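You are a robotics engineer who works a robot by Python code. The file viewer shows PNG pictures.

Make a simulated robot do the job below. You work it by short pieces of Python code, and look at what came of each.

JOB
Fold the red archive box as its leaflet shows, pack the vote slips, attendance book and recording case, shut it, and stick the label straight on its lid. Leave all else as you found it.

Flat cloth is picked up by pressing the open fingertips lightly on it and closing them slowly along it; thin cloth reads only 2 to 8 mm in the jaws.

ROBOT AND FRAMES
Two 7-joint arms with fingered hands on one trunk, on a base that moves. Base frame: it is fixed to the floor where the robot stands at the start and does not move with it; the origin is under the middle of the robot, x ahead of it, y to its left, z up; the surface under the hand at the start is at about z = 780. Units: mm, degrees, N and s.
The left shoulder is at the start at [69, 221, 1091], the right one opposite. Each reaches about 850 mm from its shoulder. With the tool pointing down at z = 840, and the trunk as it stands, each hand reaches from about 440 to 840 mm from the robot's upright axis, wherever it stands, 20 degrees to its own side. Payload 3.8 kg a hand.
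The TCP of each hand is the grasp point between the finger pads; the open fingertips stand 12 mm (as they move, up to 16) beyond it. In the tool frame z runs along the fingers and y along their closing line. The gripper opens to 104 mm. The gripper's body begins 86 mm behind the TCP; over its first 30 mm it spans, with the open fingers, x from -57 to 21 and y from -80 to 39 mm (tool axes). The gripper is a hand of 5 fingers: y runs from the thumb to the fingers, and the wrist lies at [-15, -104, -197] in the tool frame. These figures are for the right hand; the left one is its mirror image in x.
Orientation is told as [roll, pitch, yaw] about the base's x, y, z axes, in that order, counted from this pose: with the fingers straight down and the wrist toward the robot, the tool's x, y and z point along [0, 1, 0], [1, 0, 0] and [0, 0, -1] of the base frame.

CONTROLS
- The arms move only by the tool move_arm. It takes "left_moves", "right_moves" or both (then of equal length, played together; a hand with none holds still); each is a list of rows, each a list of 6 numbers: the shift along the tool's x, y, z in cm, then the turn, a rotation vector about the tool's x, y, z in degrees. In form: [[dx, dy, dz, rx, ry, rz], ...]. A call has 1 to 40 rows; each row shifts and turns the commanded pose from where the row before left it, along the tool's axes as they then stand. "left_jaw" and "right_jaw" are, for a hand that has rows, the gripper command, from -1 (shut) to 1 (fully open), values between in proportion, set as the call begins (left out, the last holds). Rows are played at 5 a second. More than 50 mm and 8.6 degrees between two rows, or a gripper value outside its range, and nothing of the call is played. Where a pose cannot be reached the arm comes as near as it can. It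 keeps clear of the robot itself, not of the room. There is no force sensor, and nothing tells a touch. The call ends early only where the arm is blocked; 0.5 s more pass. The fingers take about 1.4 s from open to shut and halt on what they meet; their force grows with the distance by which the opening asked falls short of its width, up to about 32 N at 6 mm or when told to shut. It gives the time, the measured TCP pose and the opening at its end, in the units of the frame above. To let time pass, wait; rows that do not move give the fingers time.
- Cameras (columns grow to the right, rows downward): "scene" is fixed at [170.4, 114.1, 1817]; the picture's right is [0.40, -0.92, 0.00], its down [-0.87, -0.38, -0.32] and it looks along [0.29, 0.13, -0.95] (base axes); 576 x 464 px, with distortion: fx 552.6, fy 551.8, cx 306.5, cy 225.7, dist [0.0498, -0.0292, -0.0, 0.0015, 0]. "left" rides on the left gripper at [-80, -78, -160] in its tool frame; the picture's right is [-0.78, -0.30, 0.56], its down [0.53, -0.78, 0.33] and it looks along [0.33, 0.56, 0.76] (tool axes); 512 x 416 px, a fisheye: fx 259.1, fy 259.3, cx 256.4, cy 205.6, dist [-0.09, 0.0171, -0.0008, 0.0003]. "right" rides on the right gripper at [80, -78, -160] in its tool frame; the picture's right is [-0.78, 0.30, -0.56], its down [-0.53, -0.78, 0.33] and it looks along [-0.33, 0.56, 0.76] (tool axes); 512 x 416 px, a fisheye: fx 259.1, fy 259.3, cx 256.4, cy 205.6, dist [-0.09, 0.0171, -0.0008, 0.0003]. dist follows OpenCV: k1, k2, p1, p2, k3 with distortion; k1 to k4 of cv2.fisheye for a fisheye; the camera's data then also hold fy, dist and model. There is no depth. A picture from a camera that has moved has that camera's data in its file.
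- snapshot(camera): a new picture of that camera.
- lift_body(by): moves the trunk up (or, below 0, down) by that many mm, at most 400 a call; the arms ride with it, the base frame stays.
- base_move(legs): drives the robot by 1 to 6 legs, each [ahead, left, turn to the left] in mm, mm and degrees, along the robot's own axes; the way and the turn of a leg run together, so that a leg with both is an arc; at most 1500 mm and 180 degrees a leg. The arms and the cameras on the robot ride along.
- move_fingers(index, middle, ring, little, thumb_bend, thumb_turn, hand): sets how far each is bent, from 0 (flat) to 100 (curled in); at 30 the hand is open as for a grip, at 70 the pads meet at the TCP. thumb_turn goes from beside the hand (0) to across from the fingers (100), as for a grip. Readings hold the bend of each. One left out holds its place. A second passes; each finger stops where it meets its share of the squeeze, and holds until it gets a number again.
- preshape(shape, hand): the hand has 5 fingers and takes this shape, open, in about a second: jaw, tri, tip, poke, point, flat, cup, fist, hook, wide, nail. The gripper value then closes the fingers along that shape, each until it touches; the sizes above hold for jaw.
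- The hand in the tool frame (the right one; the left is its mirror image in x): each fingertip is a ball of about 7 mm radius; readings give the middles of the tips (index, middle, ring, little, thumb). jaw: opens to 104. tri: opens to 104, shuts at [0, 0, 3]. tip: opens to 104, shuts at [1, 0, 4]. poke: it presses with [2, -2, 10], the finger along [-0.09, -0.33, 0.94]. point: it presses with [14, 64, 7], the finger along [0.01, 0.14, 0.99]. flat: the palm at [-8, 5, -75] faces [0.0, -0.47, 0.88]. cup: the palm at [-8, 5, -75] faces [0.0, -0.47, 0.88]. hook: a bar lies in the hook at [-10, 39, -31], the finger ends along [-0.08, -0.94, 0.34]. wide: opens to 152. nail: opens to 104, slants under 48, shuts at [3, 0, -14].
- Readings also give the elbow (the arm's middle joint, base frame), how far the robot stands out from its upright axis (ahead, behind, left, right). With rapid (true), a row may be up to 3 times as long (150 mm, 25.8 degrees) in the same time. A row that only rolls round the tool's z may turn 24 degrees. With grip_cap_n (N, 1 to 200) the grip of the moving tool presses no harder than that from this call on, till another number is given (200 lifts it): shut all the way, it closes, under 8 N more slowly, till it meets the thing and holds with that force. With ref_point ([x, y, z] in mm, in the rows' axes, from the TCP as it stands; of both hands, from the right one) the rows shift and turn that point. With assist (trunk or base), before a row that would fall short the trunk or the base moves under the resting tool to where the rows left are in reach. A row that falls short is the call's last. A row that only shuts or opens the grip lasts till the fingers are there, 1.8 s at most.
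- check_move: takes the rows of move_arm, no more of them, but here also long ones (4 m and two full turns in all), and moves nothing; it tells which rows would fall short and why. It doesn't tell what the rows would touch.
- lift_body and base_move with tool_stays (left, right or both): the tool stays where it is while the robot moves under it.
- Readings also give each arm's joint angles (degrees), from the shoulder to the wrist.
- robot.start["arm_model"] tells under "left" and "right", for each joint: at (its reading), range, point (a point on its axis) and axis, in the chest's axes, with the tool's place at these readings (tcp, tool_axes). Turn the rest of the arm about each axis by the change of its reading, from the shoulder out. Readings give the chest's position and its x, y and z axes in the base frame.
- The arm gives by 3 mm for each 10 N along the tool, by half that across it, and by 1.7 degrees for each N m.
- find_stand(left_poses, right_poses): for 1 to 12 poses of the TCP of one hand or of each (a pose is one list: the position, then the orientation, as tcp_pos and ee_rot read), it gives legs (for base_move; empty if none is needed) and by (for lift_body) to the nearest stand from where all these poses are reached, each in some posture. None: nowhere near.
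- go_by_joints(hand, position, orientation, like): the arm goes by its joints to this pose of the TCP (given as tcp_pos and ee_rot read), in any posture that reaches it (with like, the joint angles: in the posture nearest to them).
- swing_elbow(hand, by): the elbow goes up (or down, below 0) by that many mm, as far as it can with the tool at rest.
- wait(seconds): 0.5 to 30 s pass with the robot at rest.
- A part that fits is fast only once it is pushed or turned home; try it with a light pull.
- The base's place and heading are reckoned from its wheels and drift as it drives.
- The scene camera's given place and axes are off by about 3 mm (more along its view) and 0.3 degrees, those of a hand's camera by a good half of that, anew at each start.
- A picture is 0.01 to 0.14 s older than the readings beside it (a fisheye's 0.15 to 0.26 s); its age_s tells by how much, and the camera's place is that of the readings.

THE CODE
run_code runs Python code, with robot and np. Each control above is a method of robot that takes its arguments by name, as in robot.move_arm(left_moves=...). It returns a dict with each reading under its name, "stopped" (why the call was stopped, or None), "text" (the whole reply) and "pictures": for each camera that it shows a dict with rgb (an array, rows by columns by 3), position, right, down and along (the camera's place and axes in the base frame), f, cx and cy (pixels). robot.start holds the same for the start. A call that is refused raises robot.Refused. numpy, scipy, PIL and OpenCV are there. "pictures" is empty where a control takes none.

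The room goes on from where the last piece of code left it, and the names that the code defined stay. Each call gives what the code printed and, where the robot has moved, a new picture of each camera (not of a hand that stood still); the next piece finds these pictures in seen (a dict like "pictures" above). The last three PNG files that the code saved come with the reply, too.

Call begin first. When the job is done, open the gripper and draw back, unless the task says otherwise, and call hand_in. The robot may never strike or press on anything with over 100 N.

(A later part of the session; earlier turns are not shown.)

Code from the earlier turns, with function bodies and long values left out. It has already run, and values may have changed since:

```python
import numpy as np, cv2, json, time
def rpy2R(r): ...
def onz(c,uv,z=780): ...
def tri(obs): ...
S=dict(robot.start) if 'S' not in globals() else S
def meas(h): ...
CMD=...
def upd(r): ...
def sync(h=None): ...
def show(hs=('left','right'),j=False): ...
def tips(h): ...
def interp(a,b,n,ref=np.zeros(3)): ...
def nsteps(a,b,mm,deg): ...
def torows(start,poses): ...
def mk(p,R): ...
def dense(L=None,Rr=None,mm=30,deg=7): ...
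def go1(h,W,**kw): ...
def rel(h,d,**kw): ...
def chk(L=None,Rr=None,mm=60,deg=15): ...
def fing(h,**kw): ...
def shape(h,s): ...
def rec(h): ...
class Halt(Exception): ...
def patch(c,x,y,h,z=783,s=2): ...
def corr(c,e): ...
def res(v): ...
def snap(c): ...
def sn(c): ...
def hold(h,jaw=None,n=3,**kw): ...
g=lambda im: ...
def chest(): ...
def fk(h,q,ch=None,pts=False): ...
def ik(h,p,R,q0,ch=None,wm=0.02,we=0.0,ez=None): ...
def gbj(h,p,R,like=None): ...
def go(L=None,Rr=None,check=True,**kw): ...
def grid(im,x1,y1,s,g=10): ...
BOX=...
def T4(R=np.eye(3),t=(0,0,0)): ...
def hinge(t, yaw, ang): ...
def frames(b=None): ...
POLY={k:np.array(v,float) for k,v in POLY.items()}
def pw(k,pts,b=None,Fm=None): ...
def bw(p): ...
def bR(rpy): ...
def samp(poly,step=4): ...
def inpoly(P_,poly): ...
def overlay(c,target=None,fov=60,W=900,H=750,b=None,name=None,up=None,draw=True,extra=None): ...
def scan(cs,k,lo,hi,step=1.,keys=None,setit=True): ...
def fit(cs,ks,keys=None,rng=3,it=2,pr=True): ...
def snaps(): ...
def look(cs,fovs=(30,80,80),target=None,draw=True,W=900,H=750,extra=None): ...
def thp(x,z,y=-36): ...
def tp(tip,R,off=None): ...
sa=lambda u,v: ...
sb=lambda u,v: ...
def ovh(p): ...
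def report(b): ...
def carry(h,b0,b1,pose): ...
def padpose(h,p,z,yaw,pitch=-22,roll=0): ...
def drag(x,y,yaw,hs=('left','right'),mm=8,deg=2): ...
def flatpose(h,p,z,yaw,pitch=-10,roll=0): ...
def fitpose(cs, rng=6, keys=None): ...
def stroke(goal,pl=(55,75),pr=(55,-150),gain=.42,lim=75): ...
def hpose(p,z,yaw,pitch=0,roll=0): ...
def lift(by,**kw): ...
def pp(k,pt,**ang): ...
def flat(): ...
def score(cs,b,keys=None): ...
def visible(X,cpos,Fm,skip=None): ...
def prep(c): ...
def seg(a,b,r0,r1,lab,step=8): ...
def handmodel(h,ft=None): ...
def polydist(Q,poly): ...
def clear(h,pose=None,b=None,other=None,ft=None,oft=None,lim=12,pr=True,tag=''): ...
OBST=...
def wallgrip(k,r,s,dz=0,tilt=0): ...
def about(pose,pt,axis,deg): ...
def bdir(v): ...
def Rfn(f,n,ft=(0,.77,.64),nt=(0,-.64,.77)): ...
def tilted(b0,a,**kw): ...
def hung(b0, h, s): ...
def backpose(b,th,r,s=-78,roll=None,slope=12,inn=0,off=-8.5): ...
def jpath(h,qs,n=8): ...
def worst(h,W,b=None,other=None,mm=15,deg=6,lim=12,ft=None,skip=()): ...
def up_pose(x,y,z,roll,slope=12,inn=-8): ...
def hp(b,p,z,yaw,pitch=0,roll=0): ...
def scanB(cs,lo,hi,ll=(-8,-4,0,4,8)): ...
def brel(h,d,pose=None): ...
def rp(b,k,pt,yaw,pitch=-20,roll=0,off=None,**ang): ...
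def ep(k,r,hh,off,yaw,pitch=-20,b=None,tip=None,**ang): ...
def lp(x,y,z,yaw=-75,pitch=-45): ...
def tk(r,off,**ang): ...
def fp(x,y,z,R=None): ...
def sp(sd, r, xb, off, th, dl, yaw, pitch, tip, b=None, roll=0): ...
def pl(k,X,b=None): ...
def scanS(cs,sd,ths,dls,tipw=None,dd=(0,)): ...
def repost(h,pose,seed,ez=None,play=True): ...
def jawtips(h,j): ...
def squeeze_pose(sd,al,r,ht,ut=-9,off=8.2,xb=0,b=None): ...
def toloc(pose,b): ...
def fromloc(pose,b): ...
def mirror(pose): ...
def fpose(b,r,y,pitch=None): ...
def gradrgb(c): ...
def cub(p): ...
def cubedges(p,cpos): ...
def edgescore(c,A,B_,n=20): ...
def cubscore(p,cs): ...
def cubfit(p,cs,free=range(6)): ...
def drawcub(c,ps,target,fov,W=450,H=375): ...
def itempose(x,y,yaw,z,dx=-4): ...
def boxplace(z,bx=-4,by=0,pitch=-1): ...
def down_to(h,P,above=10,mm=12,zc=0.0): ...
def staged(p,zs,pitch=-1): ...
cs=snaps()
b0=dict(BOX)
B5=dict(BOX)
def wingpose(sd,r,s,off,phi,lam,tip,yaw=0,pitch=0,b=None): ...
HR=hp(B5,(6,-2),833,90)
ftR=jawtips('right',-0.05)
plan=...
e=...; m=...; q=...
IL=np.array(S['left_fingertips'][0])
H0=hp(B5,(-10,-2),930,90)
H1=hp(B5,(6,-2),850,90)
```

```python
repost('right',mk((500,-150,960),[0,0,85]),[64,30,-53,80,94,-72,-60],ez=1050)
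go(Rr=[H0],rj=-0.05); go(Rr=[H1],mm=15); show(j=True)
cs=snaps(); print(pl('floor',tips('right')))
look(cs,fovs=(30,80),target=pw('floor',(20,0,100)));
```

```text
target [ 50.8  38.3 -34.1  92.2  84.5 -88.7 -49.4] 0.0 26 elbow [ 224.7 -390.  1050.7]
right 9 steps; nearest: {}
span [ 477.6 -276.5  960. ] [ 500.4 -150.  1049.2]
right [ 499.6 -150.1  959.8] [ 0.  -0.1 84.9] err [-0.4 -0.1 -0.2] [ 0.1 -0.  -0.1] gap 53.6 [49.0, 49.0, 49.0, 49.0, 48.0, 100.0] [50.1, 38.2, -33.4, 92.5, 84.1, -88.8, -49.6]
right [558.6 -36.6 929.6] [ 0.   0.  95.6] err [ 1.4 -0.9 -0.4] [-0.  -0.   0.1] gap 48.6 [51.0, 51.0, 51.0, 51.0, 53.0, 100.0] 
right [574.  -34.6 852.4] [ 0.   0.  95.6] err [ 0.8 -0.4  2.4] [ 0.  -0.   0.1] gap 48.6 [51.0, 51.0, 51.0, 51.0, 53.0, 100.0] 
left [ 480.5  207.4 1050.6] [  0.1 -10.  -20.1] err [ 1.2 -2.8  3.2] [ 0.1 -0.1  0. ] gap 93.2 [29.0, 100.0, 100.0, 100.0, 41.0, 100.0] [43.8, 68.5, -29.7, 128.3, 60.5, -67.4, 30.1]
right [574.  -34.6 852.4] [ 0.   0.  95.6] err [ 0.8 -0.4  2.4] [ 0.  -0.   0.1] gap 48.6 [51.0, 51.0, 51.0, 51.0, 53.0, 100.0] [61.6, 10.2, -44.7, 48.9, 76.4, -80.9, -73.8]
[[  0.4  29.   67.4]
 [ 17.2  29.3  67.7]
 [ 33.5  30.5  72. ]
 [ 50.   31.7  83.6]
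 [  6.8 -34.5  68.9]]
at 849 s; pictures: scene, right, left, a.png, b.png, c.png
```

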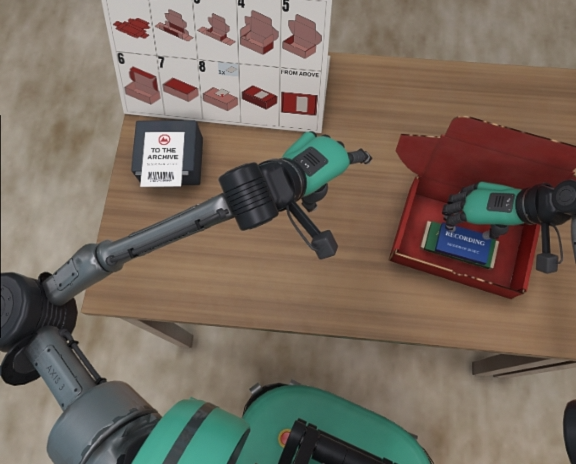

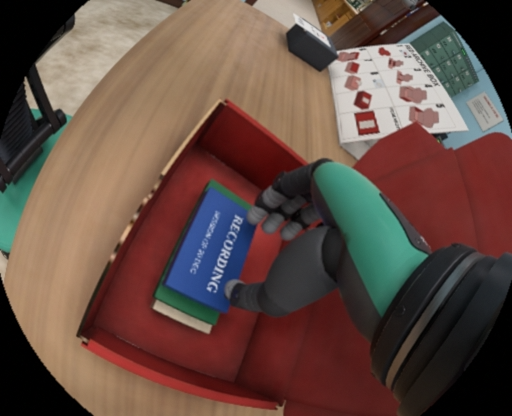

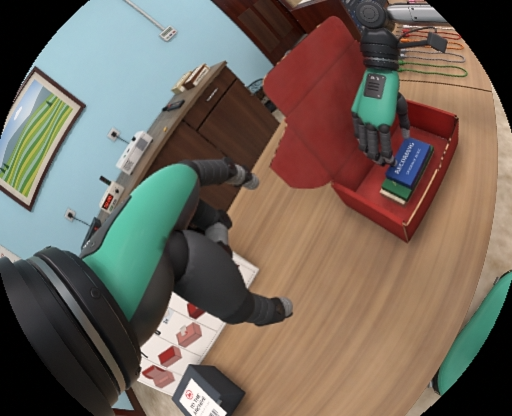

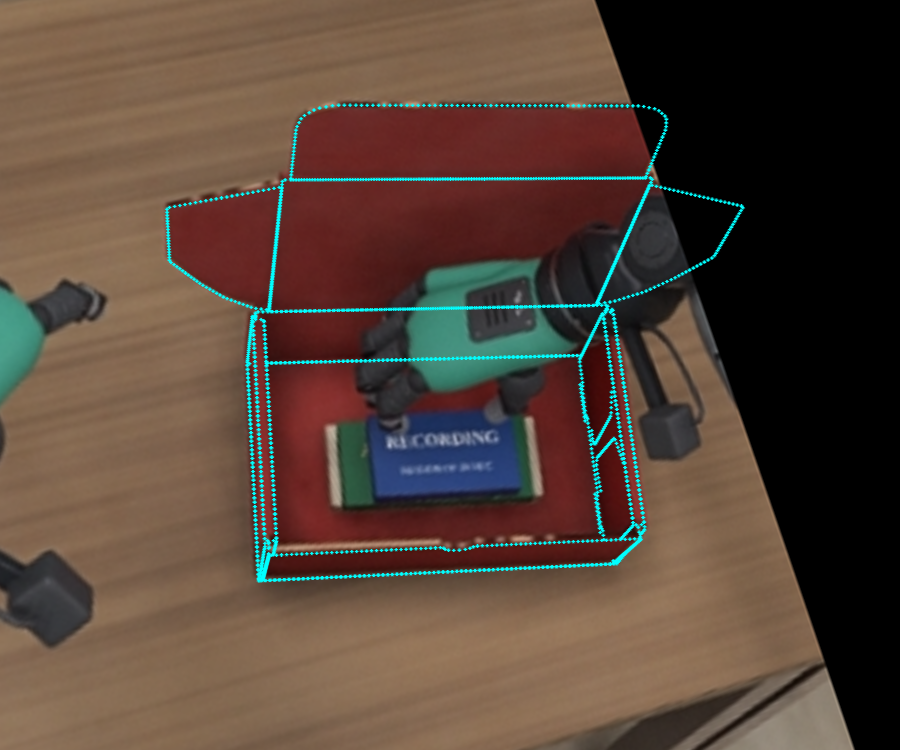

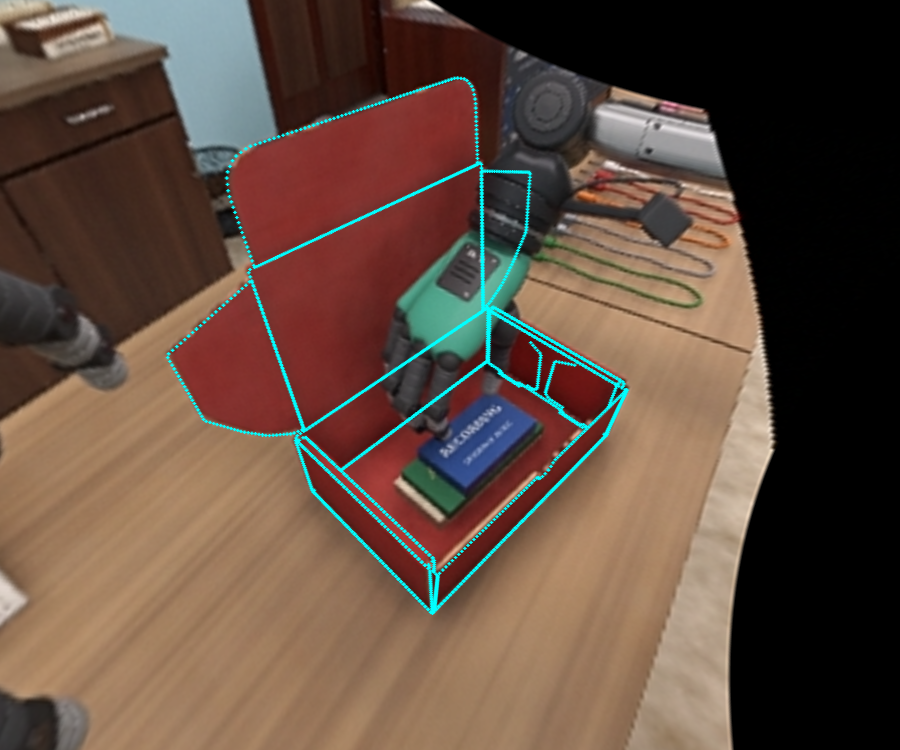

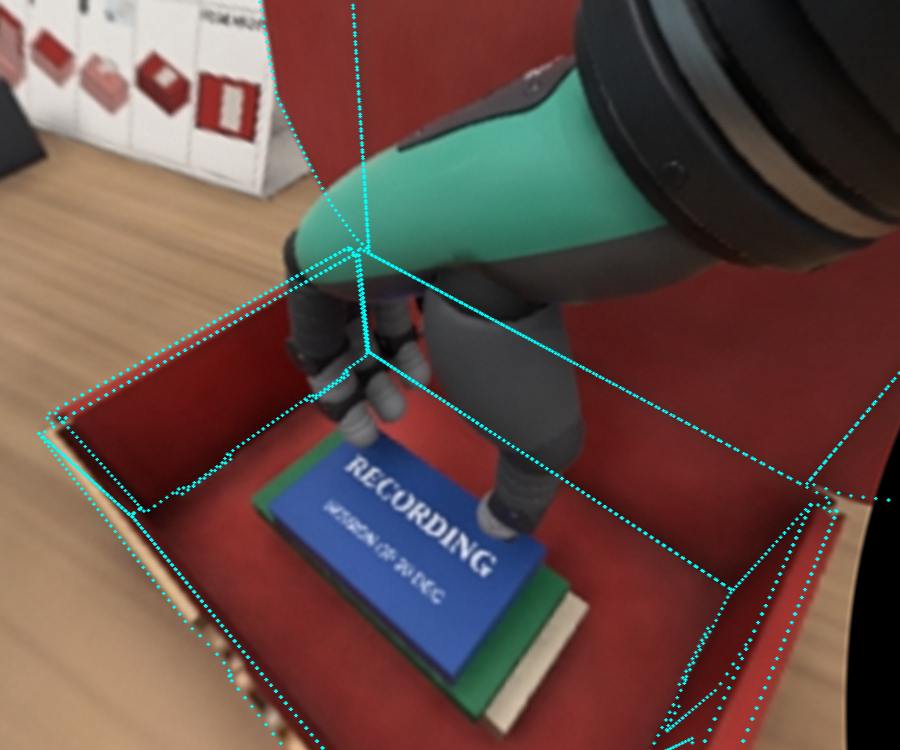

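```python
ctr=pw('floor',(-5,0)); pr=np.array([ctr[0],ctr[1],5.5,56.9,95,14,812.])
pr_r=cubfit(pr,[cs[2]],free=(0,1,2)); pr_s=cubfit(pr,[cs[0]],free=(0,1,2)); print(pl('floor',np.r_[pr_r[:2],826]),pl('floor',np.r_[pr_s[:2],826]))
cx,cy=pl('floor',np.r_[pr_r[:2],826])[:2]
HR=hp(B5,(cx+10,cy),833,90)
go(Rr=[hp(B5,(cx+10,cy),843,90)],mm=4); go(Rr=[HR],mm=3,tol=12)
P0,b=wingpose('L',50,98,-24,0,0,IL,pitch=6)
Wv=[(P0[0]+[-20,45,25],P0[1]),(P0[0]+[0,35,0],P0[1]),P0]
worst('left',Wv,lim=25); chk(L=Wv)
```

```text
[-12.2  -2.4  45.3] [-8.9 -2.1 45.3]
right [566.6 -32.5 843.6] [-0.1  0.1 95.6] err [1.6 2.9 0.6] [-0.1 -0.1  0.1] gap 48.6 [51.0, 51.0, 51.0, 51.0, 53.0, 100.0] 
right [565.3 -34.6 838.3] [-0.3 -0.1 95.6] err [0.3 0.8 5.3] [ 0.1 -0.3  0.1] gap 48.9 [51.0, 51.0, 51.0, 51.0, 52.0, 100.0] 
left 15 steps; nearest: {'wL': (12, 'index', 14)}
5 every row is in reach
left fingertips at the last pose, as now bent (base frame): [[663.0, 132.0, 951.0], [598.0, 150.0, 1015.0], [594.0, 165.0, 1021.0], [594.0, 177.0, 1025.0], [555.0, 136.0, 959.0]]
at 851 s; pictures: scene, right
```

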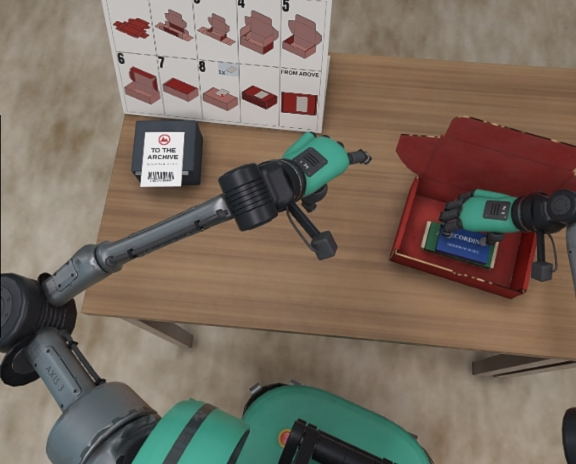

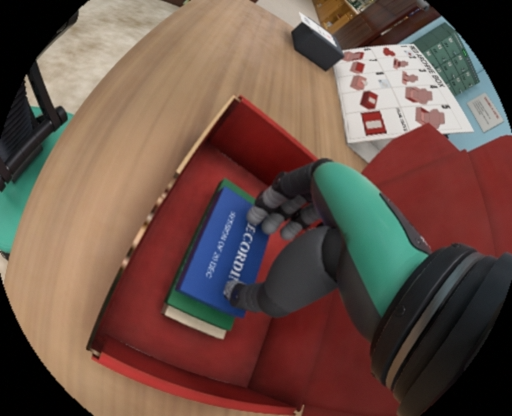

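```python
go(L=Wv[:1],mm=25); go(L=Wv[1:],mm=12)
plan=[(50,98,-8.5,0,0,6),(50,98,-8.5,10,5,4),(49,98,-8.5,25,10,2),(48,98,-8.5,45,11,0)]
Ws=[wingpose('L',*a[:5],IL,pitch=a[5])[0] for a in plan]
go(L=Ws,mm=6,deg=2); show(j=True)
BOX.update(wL=45,lid=9)
cs=snaps(); scan(cs,'lid',-5,25,1,keys=['lid','tuck','wR']); scan(cs,'wL',15,75,1); fit(cs,['B','lid','wL','tuck'])
print(pl('wL',tips('left')[0]))
look(cs,fovs=(30,80),target=pw('floor',(60,80,160)));
```

```text
left [581.4 183.6 981.4] [0.2 5.9 5.4] err [ 2.4 -3.5  0.7] [ 0.2 -0.1 -0.1] gap 93.2 [29.0, 100.0, 100.0, 100.0, 41.0, 100.0] 
left [600.2 138.7 958.6] [0.3 5.9 5.4] err [ 1.2 -3.4  2.9] [ 0.3 -0.1 -0.1] gap 93.2 [29.0, 100.0, 100.0, 100.0, 41.0, 100.0] 
left [530.8 124.5 948. ] [ 0.  -0.1  5.7] err [ 1.3 -0.8  0.9] [ 0.  -0.1  0.2] gap 95.2 [27.0, 100.0, 100.0, 100.0, 41.0, 100.0] 
left [530.8 124.5 948. ] [ 0.  -0.1  5.7] err [ 1.3 -0.8  0.9] [ 0.  -0.1  0.2] gap 95.2 [27.0, 100.0, 100.0, 100.0, 41.0, 100.0] [53.5, 36.9, -51.3, 110.1, 29.7, -90.2, 57.0]
right [565.1 -34.7 838.6] [-0.2  0.  95.7] err [0.1 0.7 5.6] [ 0.  -0.2  0.2] gap 48.2 [51.0, 51.0, 51.0, 51.0, 54.0, 100.0] [59.3, 11.3, -44.7, 51.4, 76.0, -80.0, -73.5]
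{'B': 87.6, 'lid': 11.6, 'wL': 43.3, 'tuck': 0.4} 1217
[ 40.8 -99.1 -12.5]
at 858 s; pictures: scene, left, a.png, b.png, c.png
```

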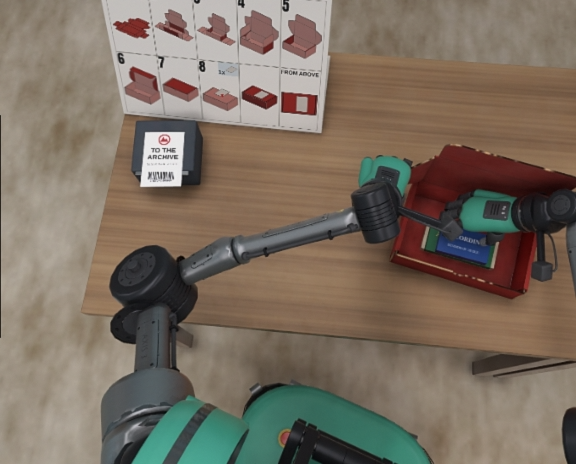

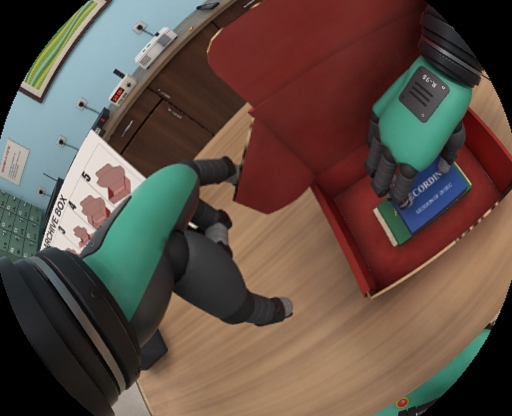

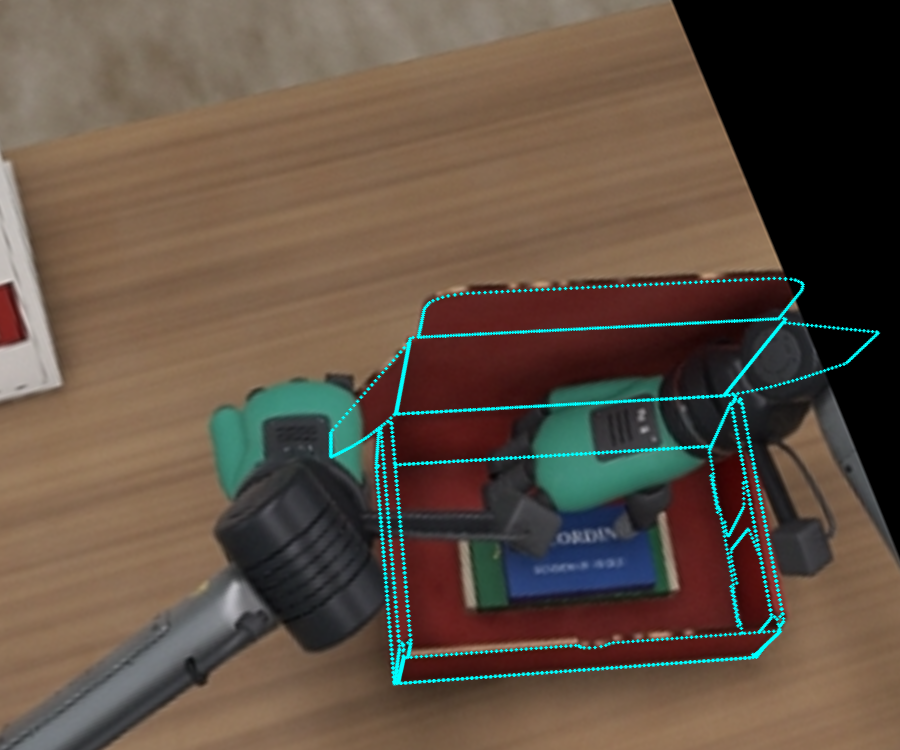

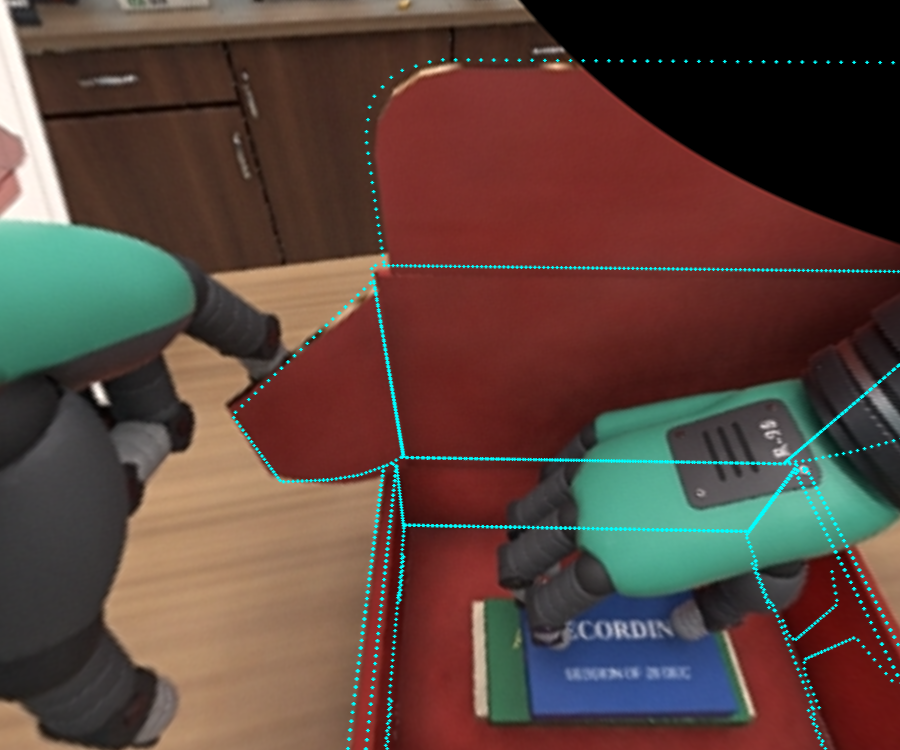

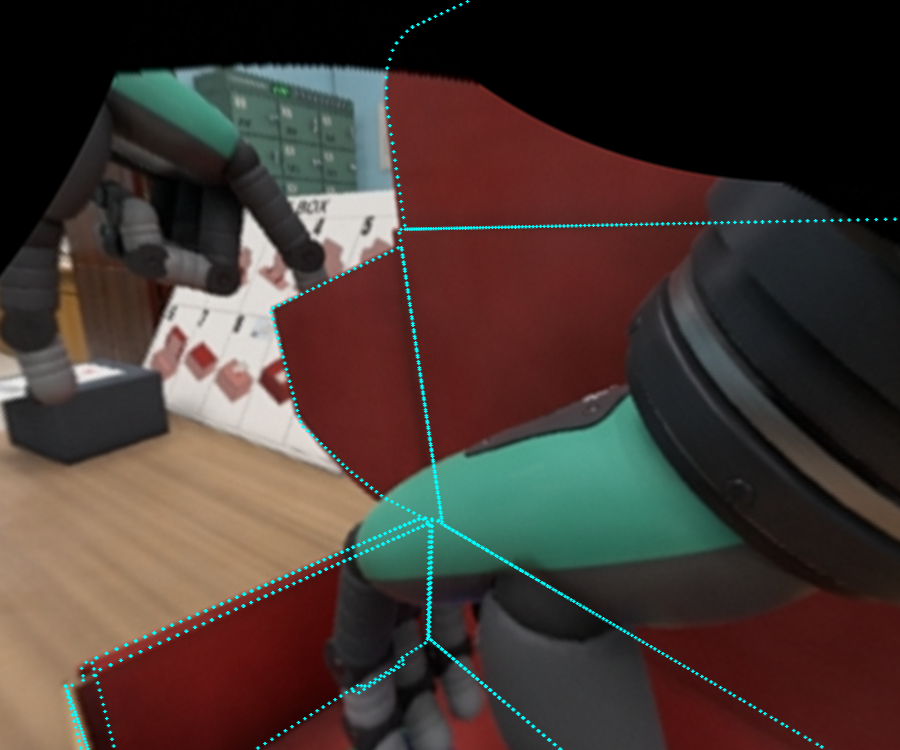

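```python
plan=[(47,98,-9.5,60,10,0),(46,98,-9.5,75,7,0),(45,98,-9.5,90,4,0),(44,98,-9,107,1,0)]
Ws=[wingpose('L',*a[:5],IL,pitch=a[5])[0] for a in plan]
go(L=Ws,mm=5,deg=2); show(j=True)
BOX.update(wL=105,lid=0)
cs=snaps(); scan(cs,'lid',-15,25,1,keys=['lid','tuck','wR']); scan(cs,'wL',80,130,1); fit(cs,['B','lid','wL','tuck'])
print(pl('wL',tips('left')[0]))
look(cs,fovs=(30,80),target=pw('floor',(60,80,160)));
```

```text
left [534.3  80.8 954.9] [0.1 0.3 5.9] err [ 0.4 -0.5  1.5] [0.1 0.3 0.4] gap 92.4 [29.0, 100.0, 100.0, 100.0, 45.0, 98.0] 
left [534.3  80.8 954.9] [0.1 0.3 5.9] err [ 0.4 -0.5  1.5] [0.1 0.3 0.4] gap 92.4 [29.0, 100.0, 100.0, 100.0, 45.0, 98.0] [56.5, 29.2, -53.8, 106.1, 26.9, -93.8, 58.8]
right [565.2 -34.4 838.1] [-0.2  0.1 95.7] err [0.2 1.  5.1] [-0.1 -0.2  0.2] gap 50.5 [51.0, 50.0, 51.0, 51.0, 51.0, 100.0] [59.2, 11.3, -44.8, 51.5, 75.9, -79.9, -73.5]
{'B': 87.4, 'lid': 3.5, 'wL': 106.3, 'tuck': 2.9} 1237
[  36.3 -102.    -7.9]
at 861 s; pictures: scene, left, a.png, b.png, c.png
```

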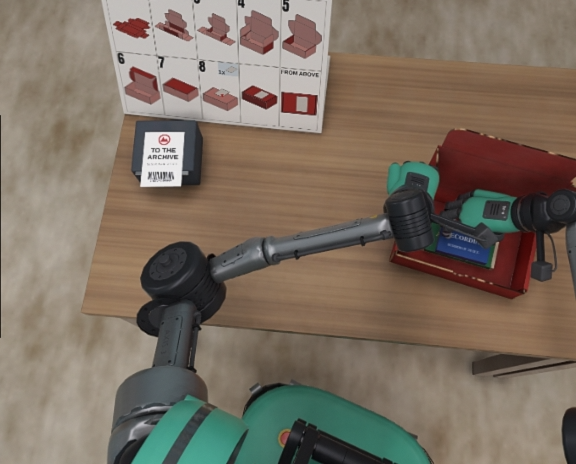

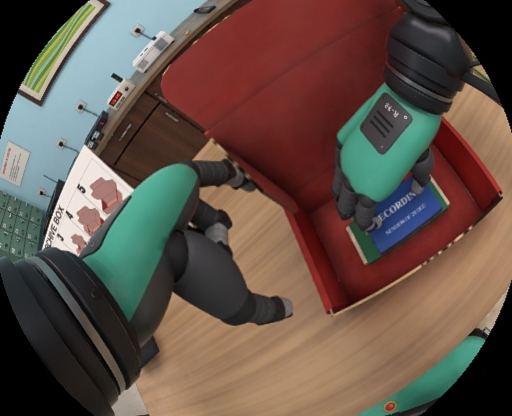

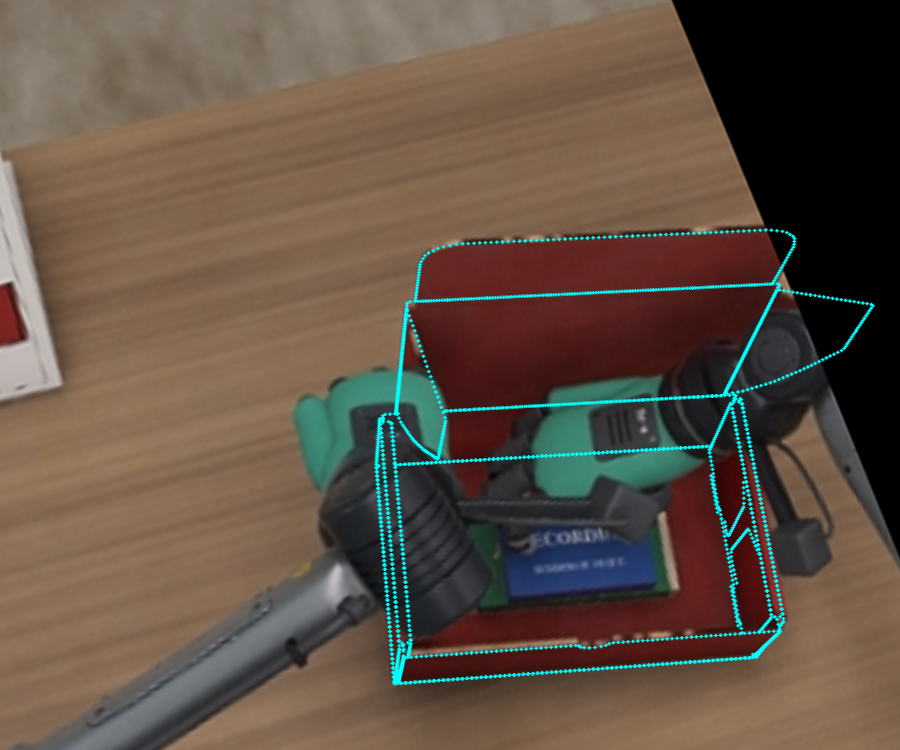

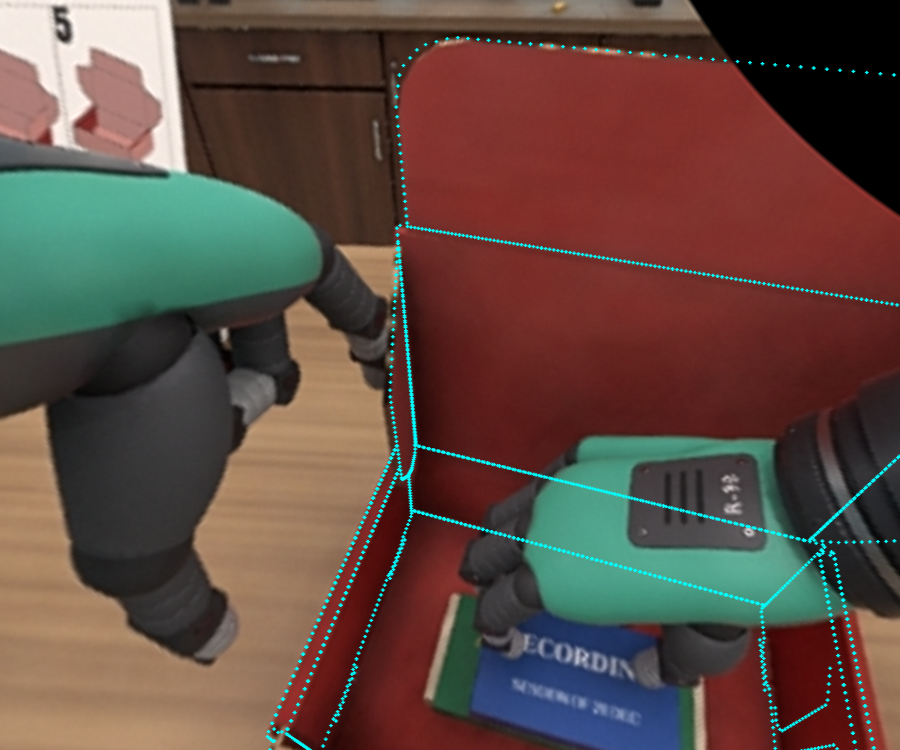

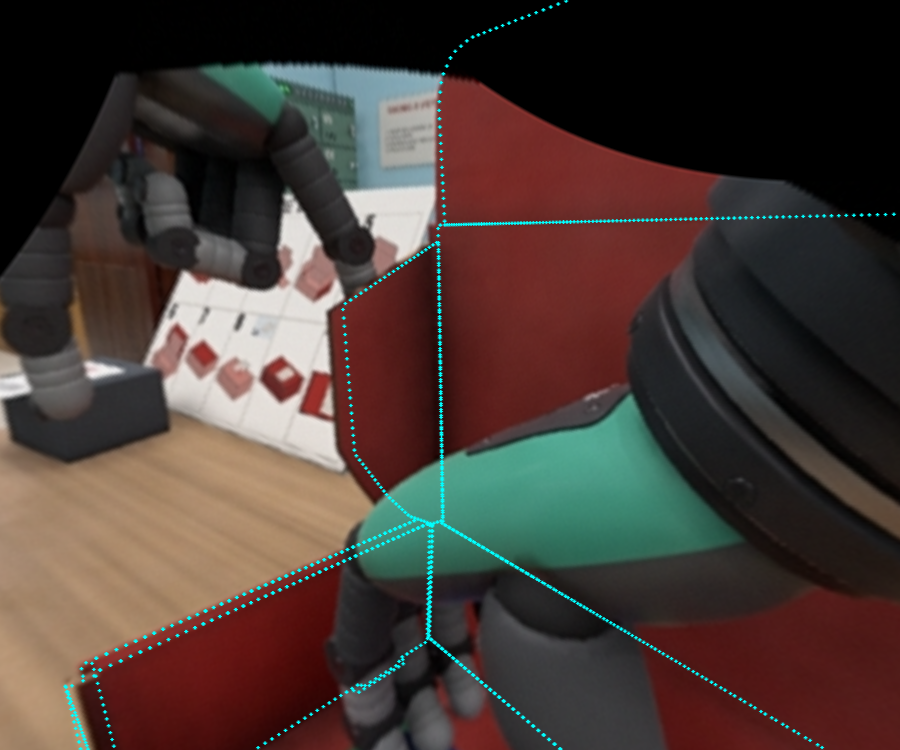

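```python
Ws=[wingpose('L',r,98,-9,ph,lam,IL)[0] for r,ph,lam in [(44,90,3),(44,70,3),(44,48,3)]]
go(L=Ws,mm=6,deg=2)
BOX.update(wL=75,lid=3)
cs=snaps(); scan(cs,'lid',-15,25,1,keys=['lid','tuck','wR']); scan(cs,'wL',50,100,1); fit(cs,['B','lid','wL','tuck'])
for c in cs: print(scan([c],'wL',50,100,1,setit=False))
print(pl('wL',tips('left')[0]))
look(cs,fovs=(30,80),target=pw('floor',(60,80,160)));
```

```text
left [547.2 119.8 955.8] [0.  0.  5.5] err [ 2.7 -3.1  4.1] [0. 0. 0.] gap 93.6 [29.0, 100.0, 100.0, 100.0, 45.0, 98.0] 
{'B': 87.6, 'lid': 4.0, 'wL': 71.7, 'tuck': 2.8} 1164
(np.float64(71.0), np.float64(25.814038318347563))
(np.float64(72.0), np.float64(31.2501590008512))
(np.float64(72.0), np.float64(23.185052409539125))
[  29.2 -102.5  -26.3]
at 863 s; pictures: scene, left, a.png, b.png, c.png
```

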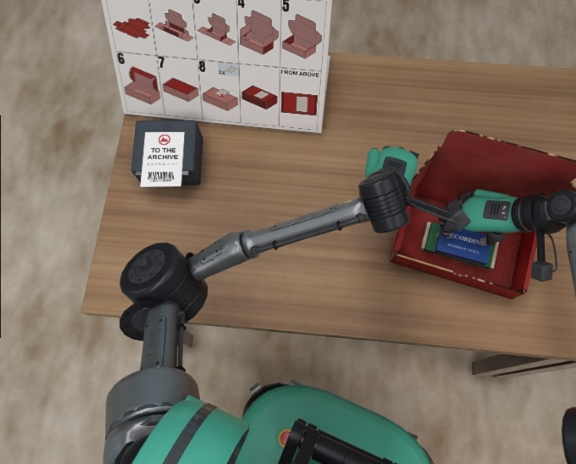

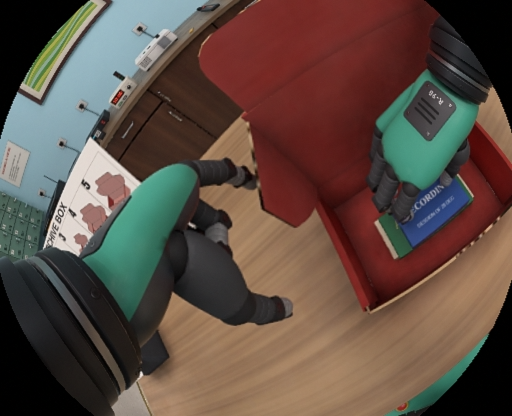

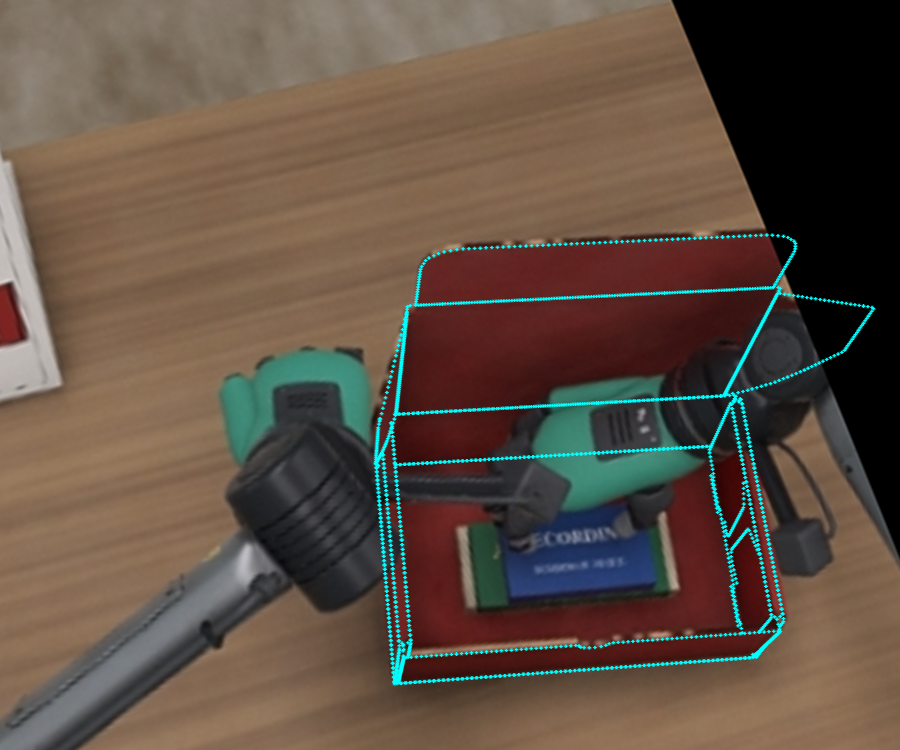

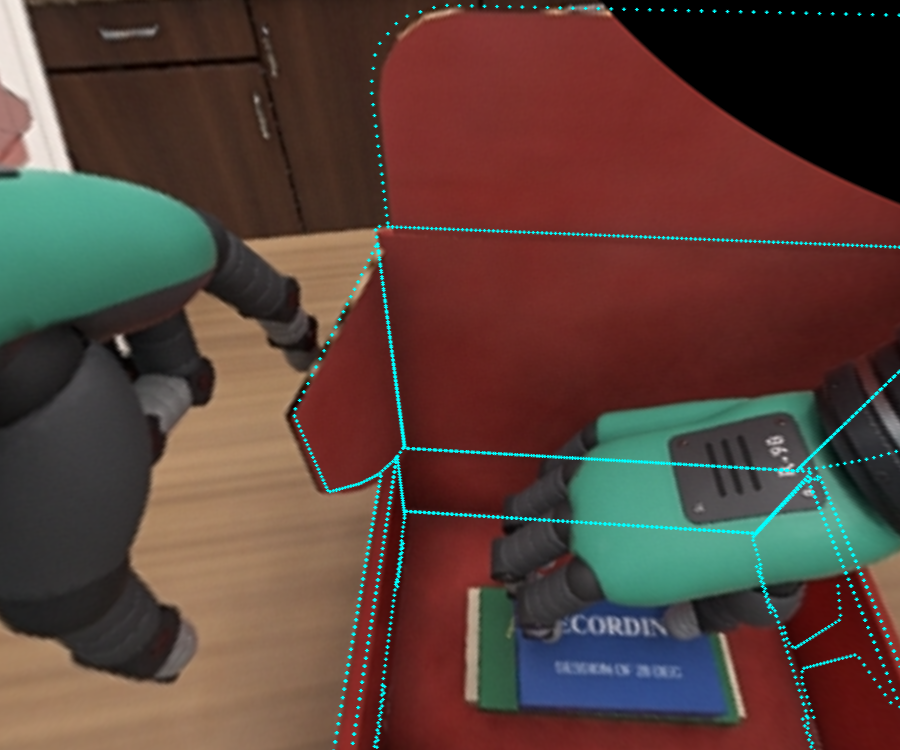

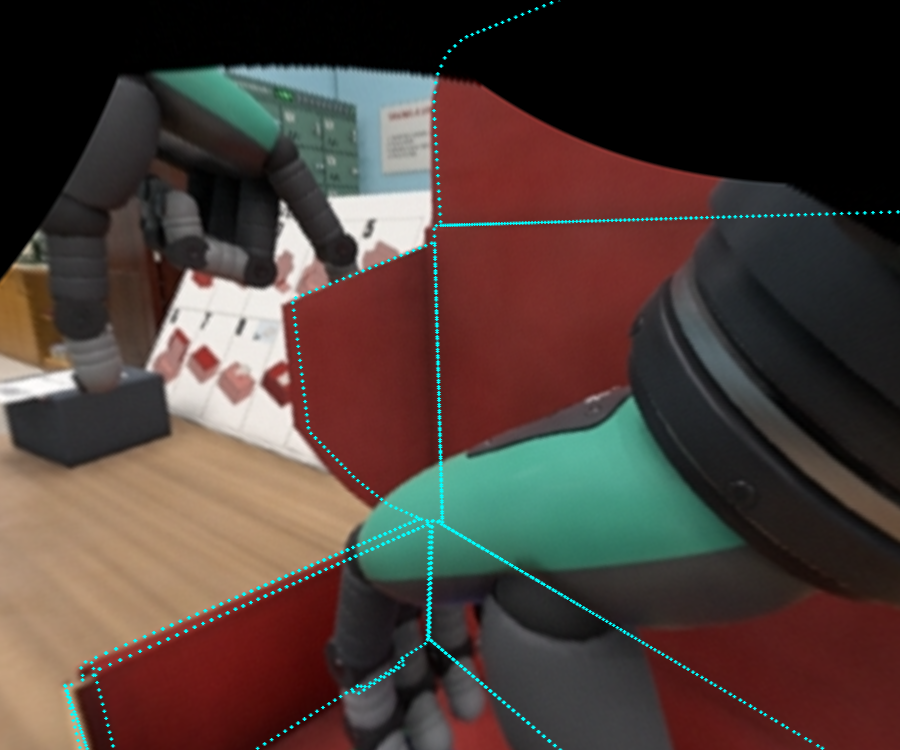

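```python
Ws=[wingpose('L',r,98,-9,ph,lam,IL)[0] for r,ph,lam in [(44,70,5),(44,90,5),(44,105,4),(44,119,3)]]
go(L=Ws,mm=6,deg=2)
BOX.update(wL=117); cs=snaps(); scan(cs,'lid',-15,25,1,keys=['lid','tuck','wR']); print(scan(cs,'wL',95,135,1),BOX['lid'])
Ws=[wingpose('L',r,98,-9,ph,lam,IL)[0] for r,ph,lam in [(44,100,4),(44,80,5),(44,55,5)]]
go(L=Ws,mm=6,deg=2); go(L=[(CMD['left'][0]+[-20,40,40],CMD['left'][1])],mm=15)
BOX.update(wL=80,lid=3)
cs=snaps(); scan(cs,'lid',-15,25,1,keys=['lid','tuck','wR']); scan(cs,'wL',50,100,1); fit(cs,['B','lid','wL','tuck'])
for c in cs: print(scan([c],'wL',50,100,1,setit=False))
look(cs,fovs=(30,80),target=pw('floor',(60,80,160)));
```

```text
left [533.6  70.3 953.9] [0.  0.1 6. ] err [ 0.4 -1.7  1.9] [-0.   0.1  0.5] gap 92.5 [29.0, 100.0, 100.0, 100.0, 45.0, 98.0] 
(np.float64(116.0), np.float64(90.7567934824811)) 3.0
left [538.5 115.2 954.4] [0.1 0.1 5.3] err [ 1.2 -3.5  3.7] [ 0.1  0.1 -0.2] gap 93.3 [29.0, 100.0, 100.0, 100.0, 45.0, 98.0] 
left [518.1 156.3 993.5] [0.1 0.1 5.3] err [ 0.8 -2.4  2.8] [ 0.1  0.1 -0.2] gap 93.3 [29.0, 100.0, 100.0, 100.0, 45.0, 98.0] 
{'B': 88.0, 'lid': 2.3, 'wL': 82.8, 'tuck': 2.6} 1227
(np.float64(81.0), np.float64(28.004949686472628))
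(np.float64(81.0), np.float64(39.68334297111596))
(np.float64(70.0), np.float64(33.890798144726865))
at 870 s; pictures: scene, left, a.png, b.png, c.png
```

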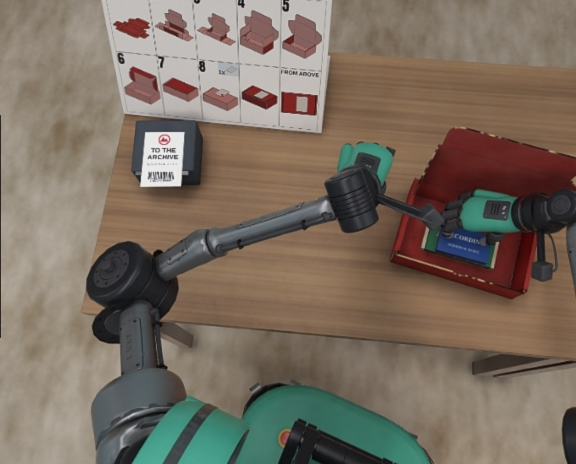

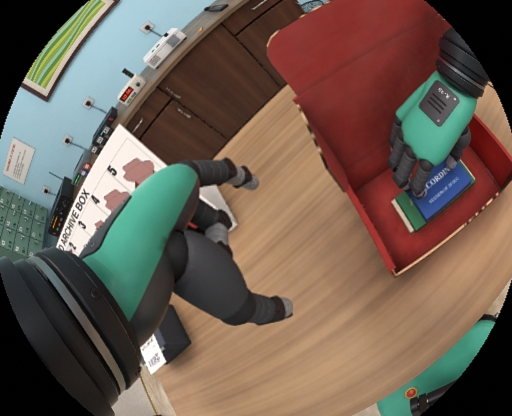

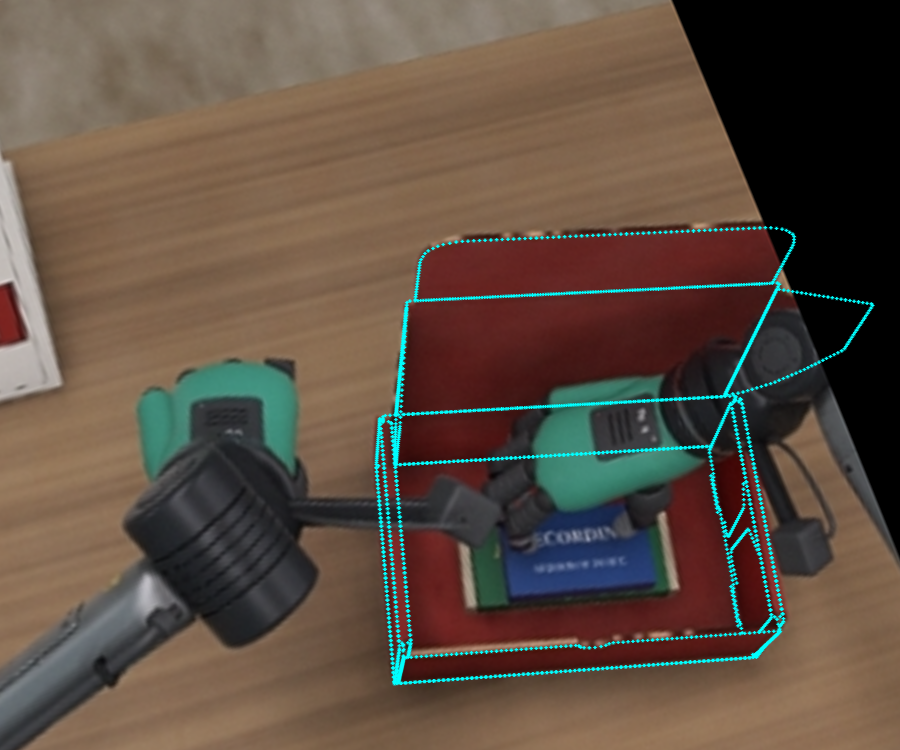

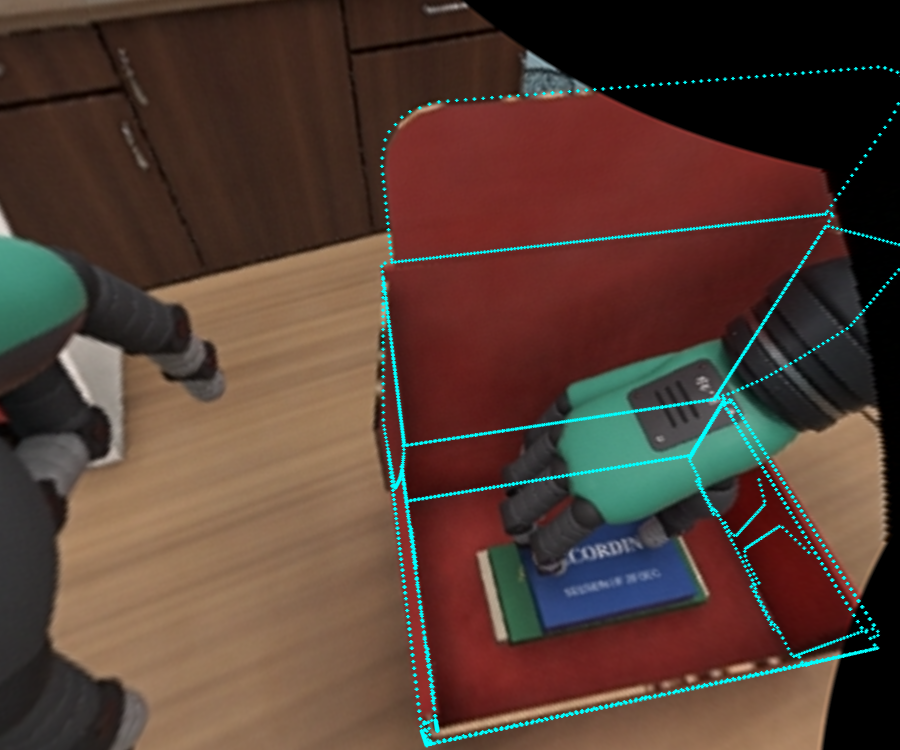

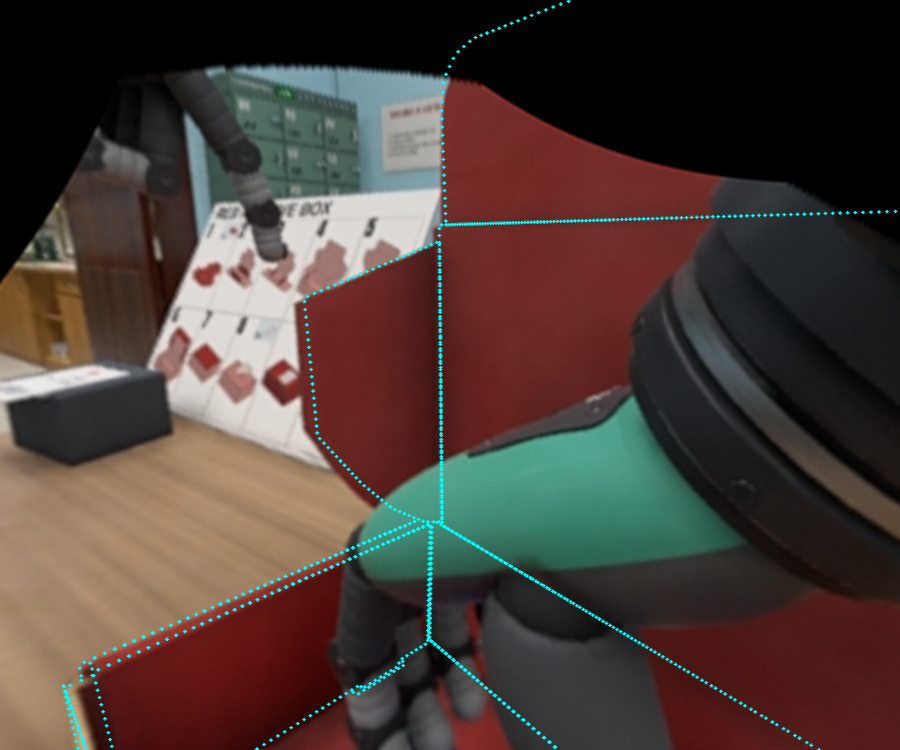

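```python
for k in ('wL','wR'): POLY[k][:,0]*=66/63.5
BOX.update(wL=80,lid=2.5,tuck=2.5,B=87.5); B5=dict(BOX)
Wv=[hp(B5,(-4,-2),860,90),hp(B5,(-30,-10),930,85),mk((500,-190,990),[0,0,50]),mk((540,-270,990),[0,0,8])]
worst('right',Wv,lim=20)
go(Rr=Wv[:1],mm=10); go(Rr=Wv[1:],mm=25); shape('right','point'); fing('right',thumb_bend=42,thumb_turn=100); IRt=np.array(S['right_fingertips'][0]); print(IRt); show(j=True)
ftL=jawtips('left',-0.05)
for yaw in (-90,-75,-65):
    HL=hp(B5,(-4,-2),838,yaw); clear('left',HL,ft=ftL,lim=30,tag=str(yaw)); print(pl('floor',HL[0]+ftL@HL[1].T)[:,:2].round().tolist())
    q,e,m=ik('left',*HL,[64,20,-53,70,94,-72,-52]); print(q.round(),e)
```

```text
right 26 steps; nearest: {'lid': (20, 'wrist', 0), 'tuck': (6, 'wrist', 0), 'stack': (10, 'indextip', 0)}
right [564.2 -34.3 858.9] [-0.1  0.  95.7] err [ 1.   0.9 -1.1] [ 0.  -0.1  0.2] gap 49.3 [51.0, 51.0, 51.0, 51.0, 53.0, 100.0] 
right [ 540.5 -269.9  990.5] [0.1 0.3 8.1] err [0.5 0.1 0.5] [0.1 0.3 0.1] gap 49.3 [51.0, 51.0, 51.0, 51.0, 53.0, 100.0] 
[13.7 61.6  0.3]
left [518.2 155.5 992.4] [0.1 0.2 5.3] err [ 0.9 -3.2  1.7] [ 0.1  0.2 -0.2] gap 93.3 [29.0, 100.0, 100.0, 100.0, 45.0, 98.0] [54.7, 42.3, -45.9, 115.4, 36.0, -94.0, 54.5]
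right [ 540.7 -270.   990. ] [0.  0.1 8.5] err [0.7 0.  0. ] [-0.   0.1  0.5] gap 85.9 [29.0, 100.0, 99.0, 100.0, 39.0, 100.0] [40.9, 51.0, -24.1, 108.3, 49.6, -81.1, 22.2]
-90 l lid:wrist 16,palm 23,little 25 | wL:wrist 2 | tuck:wrist 7 | stack:indextip 1,middletip 1,thumbtip 2
[[-10.0, -34.0], [7.0, -34.0], [23.0, -35.0], [38.0, -34.0], [-4.0, 31.0]]
[ 66.  11. -66.  55.  87. -62. -55.] 0.001654717198319978
-75 l B:little 24,littletip 25 | lid:little 19,palm 19,littletip 25 | wL:wrist 11 | stack:indextip 1,middletip 1,thumbtip 2
[[-2.0, -34.0], [15.0, -30.0], [31.0, -26.0], [45.0, -22.0], [-12.0, 30.0]]
[ 63.  16. -67.  66.  76. -56. -32.] 0.0008118929113126052
-65 l B:little 21,littletip 22,ring 29 | lid:little 16,palm 17,littletip 22 | wL:wrist 21 | stack:indextip 1,middletip 1,thumbtip 2
[[4.0, -33.0], [19.0, -26.0], [35.0, -20.0], [48.0, -13.0], [-18.0, 28.0]]
[ 62.  18. -68.  71.  67. -53. -15.] 0.0005833808353410752
at 877 s; pictures: scene, right
```

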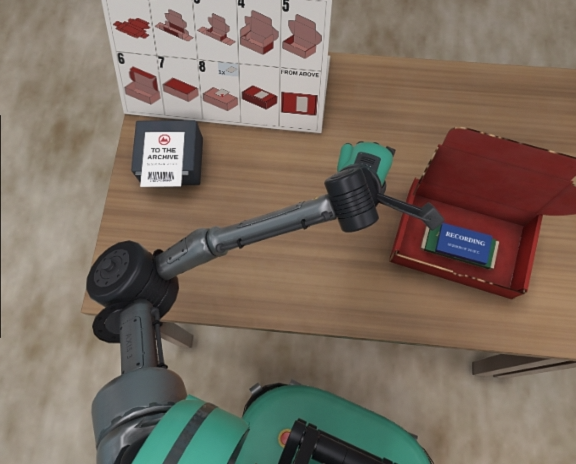

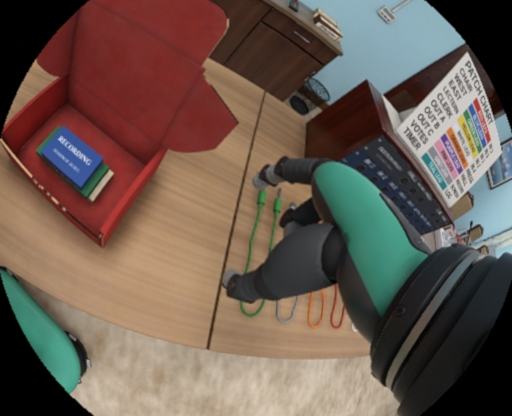

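```python
go(L=[mk((450,150,990),[0,0,-20])],mm=25); shape('left','jaw'); hold('left',-0.05)
Wv=[hp(B5,(-70,30),945,-60),hp(B5,(-30,-2),890,-76),hp(B5,(-5,-2),850,-76)]
worst('left',Wv,lim=20)
go(L=Wv[:2],mm=25); go(L=Wv[2:],mm=10); show(j=True)
cs=snaps(); pr_l=cubfit(pr_s,[cs[1]],free=(0,1,2)); print(pl('floor',np.r_[pr_l[:2],826]), pl('floor',tips('left')))
look(cs,fovs=(30,80),target=pw('floor',(20,0,100)));
```

```text
left [451.8 146.7 992.1] [  0.2  -0.3 -20.3] err [ 1.8 -3.3  2.1] [ 0.1 -0.4 -0.3] gap 93.3 [29.0, 100.0, 100.0, 100.0, 45.0, 98.0] 
left 22 steps; nearest: {'stack': (12, 'middletip', 21)}
left [537.8 -39.9 893.5] [ -0.1   0.1 -70.7] err [ 0.5 -2.2  3.5] [ 0.1  0.1 -0.2] gap 48.5 [51.0, 51.0, 51.0, 51.0, 51.0, 100.0] 
left [563.2 -38.9 851.5] [ -0.1   0.1 -70.6] err [ 1.  -3.6  1.5] [ 0.1  0.1 -0.1] gap 48.5 [51.0, 51.0, 51.0, 51.0, 51.0, 100.0] 
left [563.2 -38.9 851.5] [ -0.1   0.1 -70.6] err [ 1.  -3.6  1.5] [ 0.1  0.1 -0.1] gap 48.5 [51.0, 51.0, 51.0, 51.0, 51.0, 100.0] [59.3, 13.4, -57.1, 66.5, 68.8, -62.5, -33.6]
right [ 541.  -268.6  990.5] [0.  0.1 8.5] err [1.  1.4 0.5] [-0.   0.1  0.5] gap 92.5 [29.0, 100.0, 99.0, 100.0, 43.0, 100.0] [41.0, 51.0, -24.0, 108.3, 49.6, -81.2, 22.2]
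[-15.5  -5.4  45.3] [[ -2.6 -37.9  66.5]
 [ 13.9 -34.7  65.9]
 [ 29.  -31.4  69.8]
 [ 44.1 -28.8  82.1]
 [-11.5  25.2  68. ]]
at 886 s; pictures: scene, right, left, a.png, b.png, c.png
```

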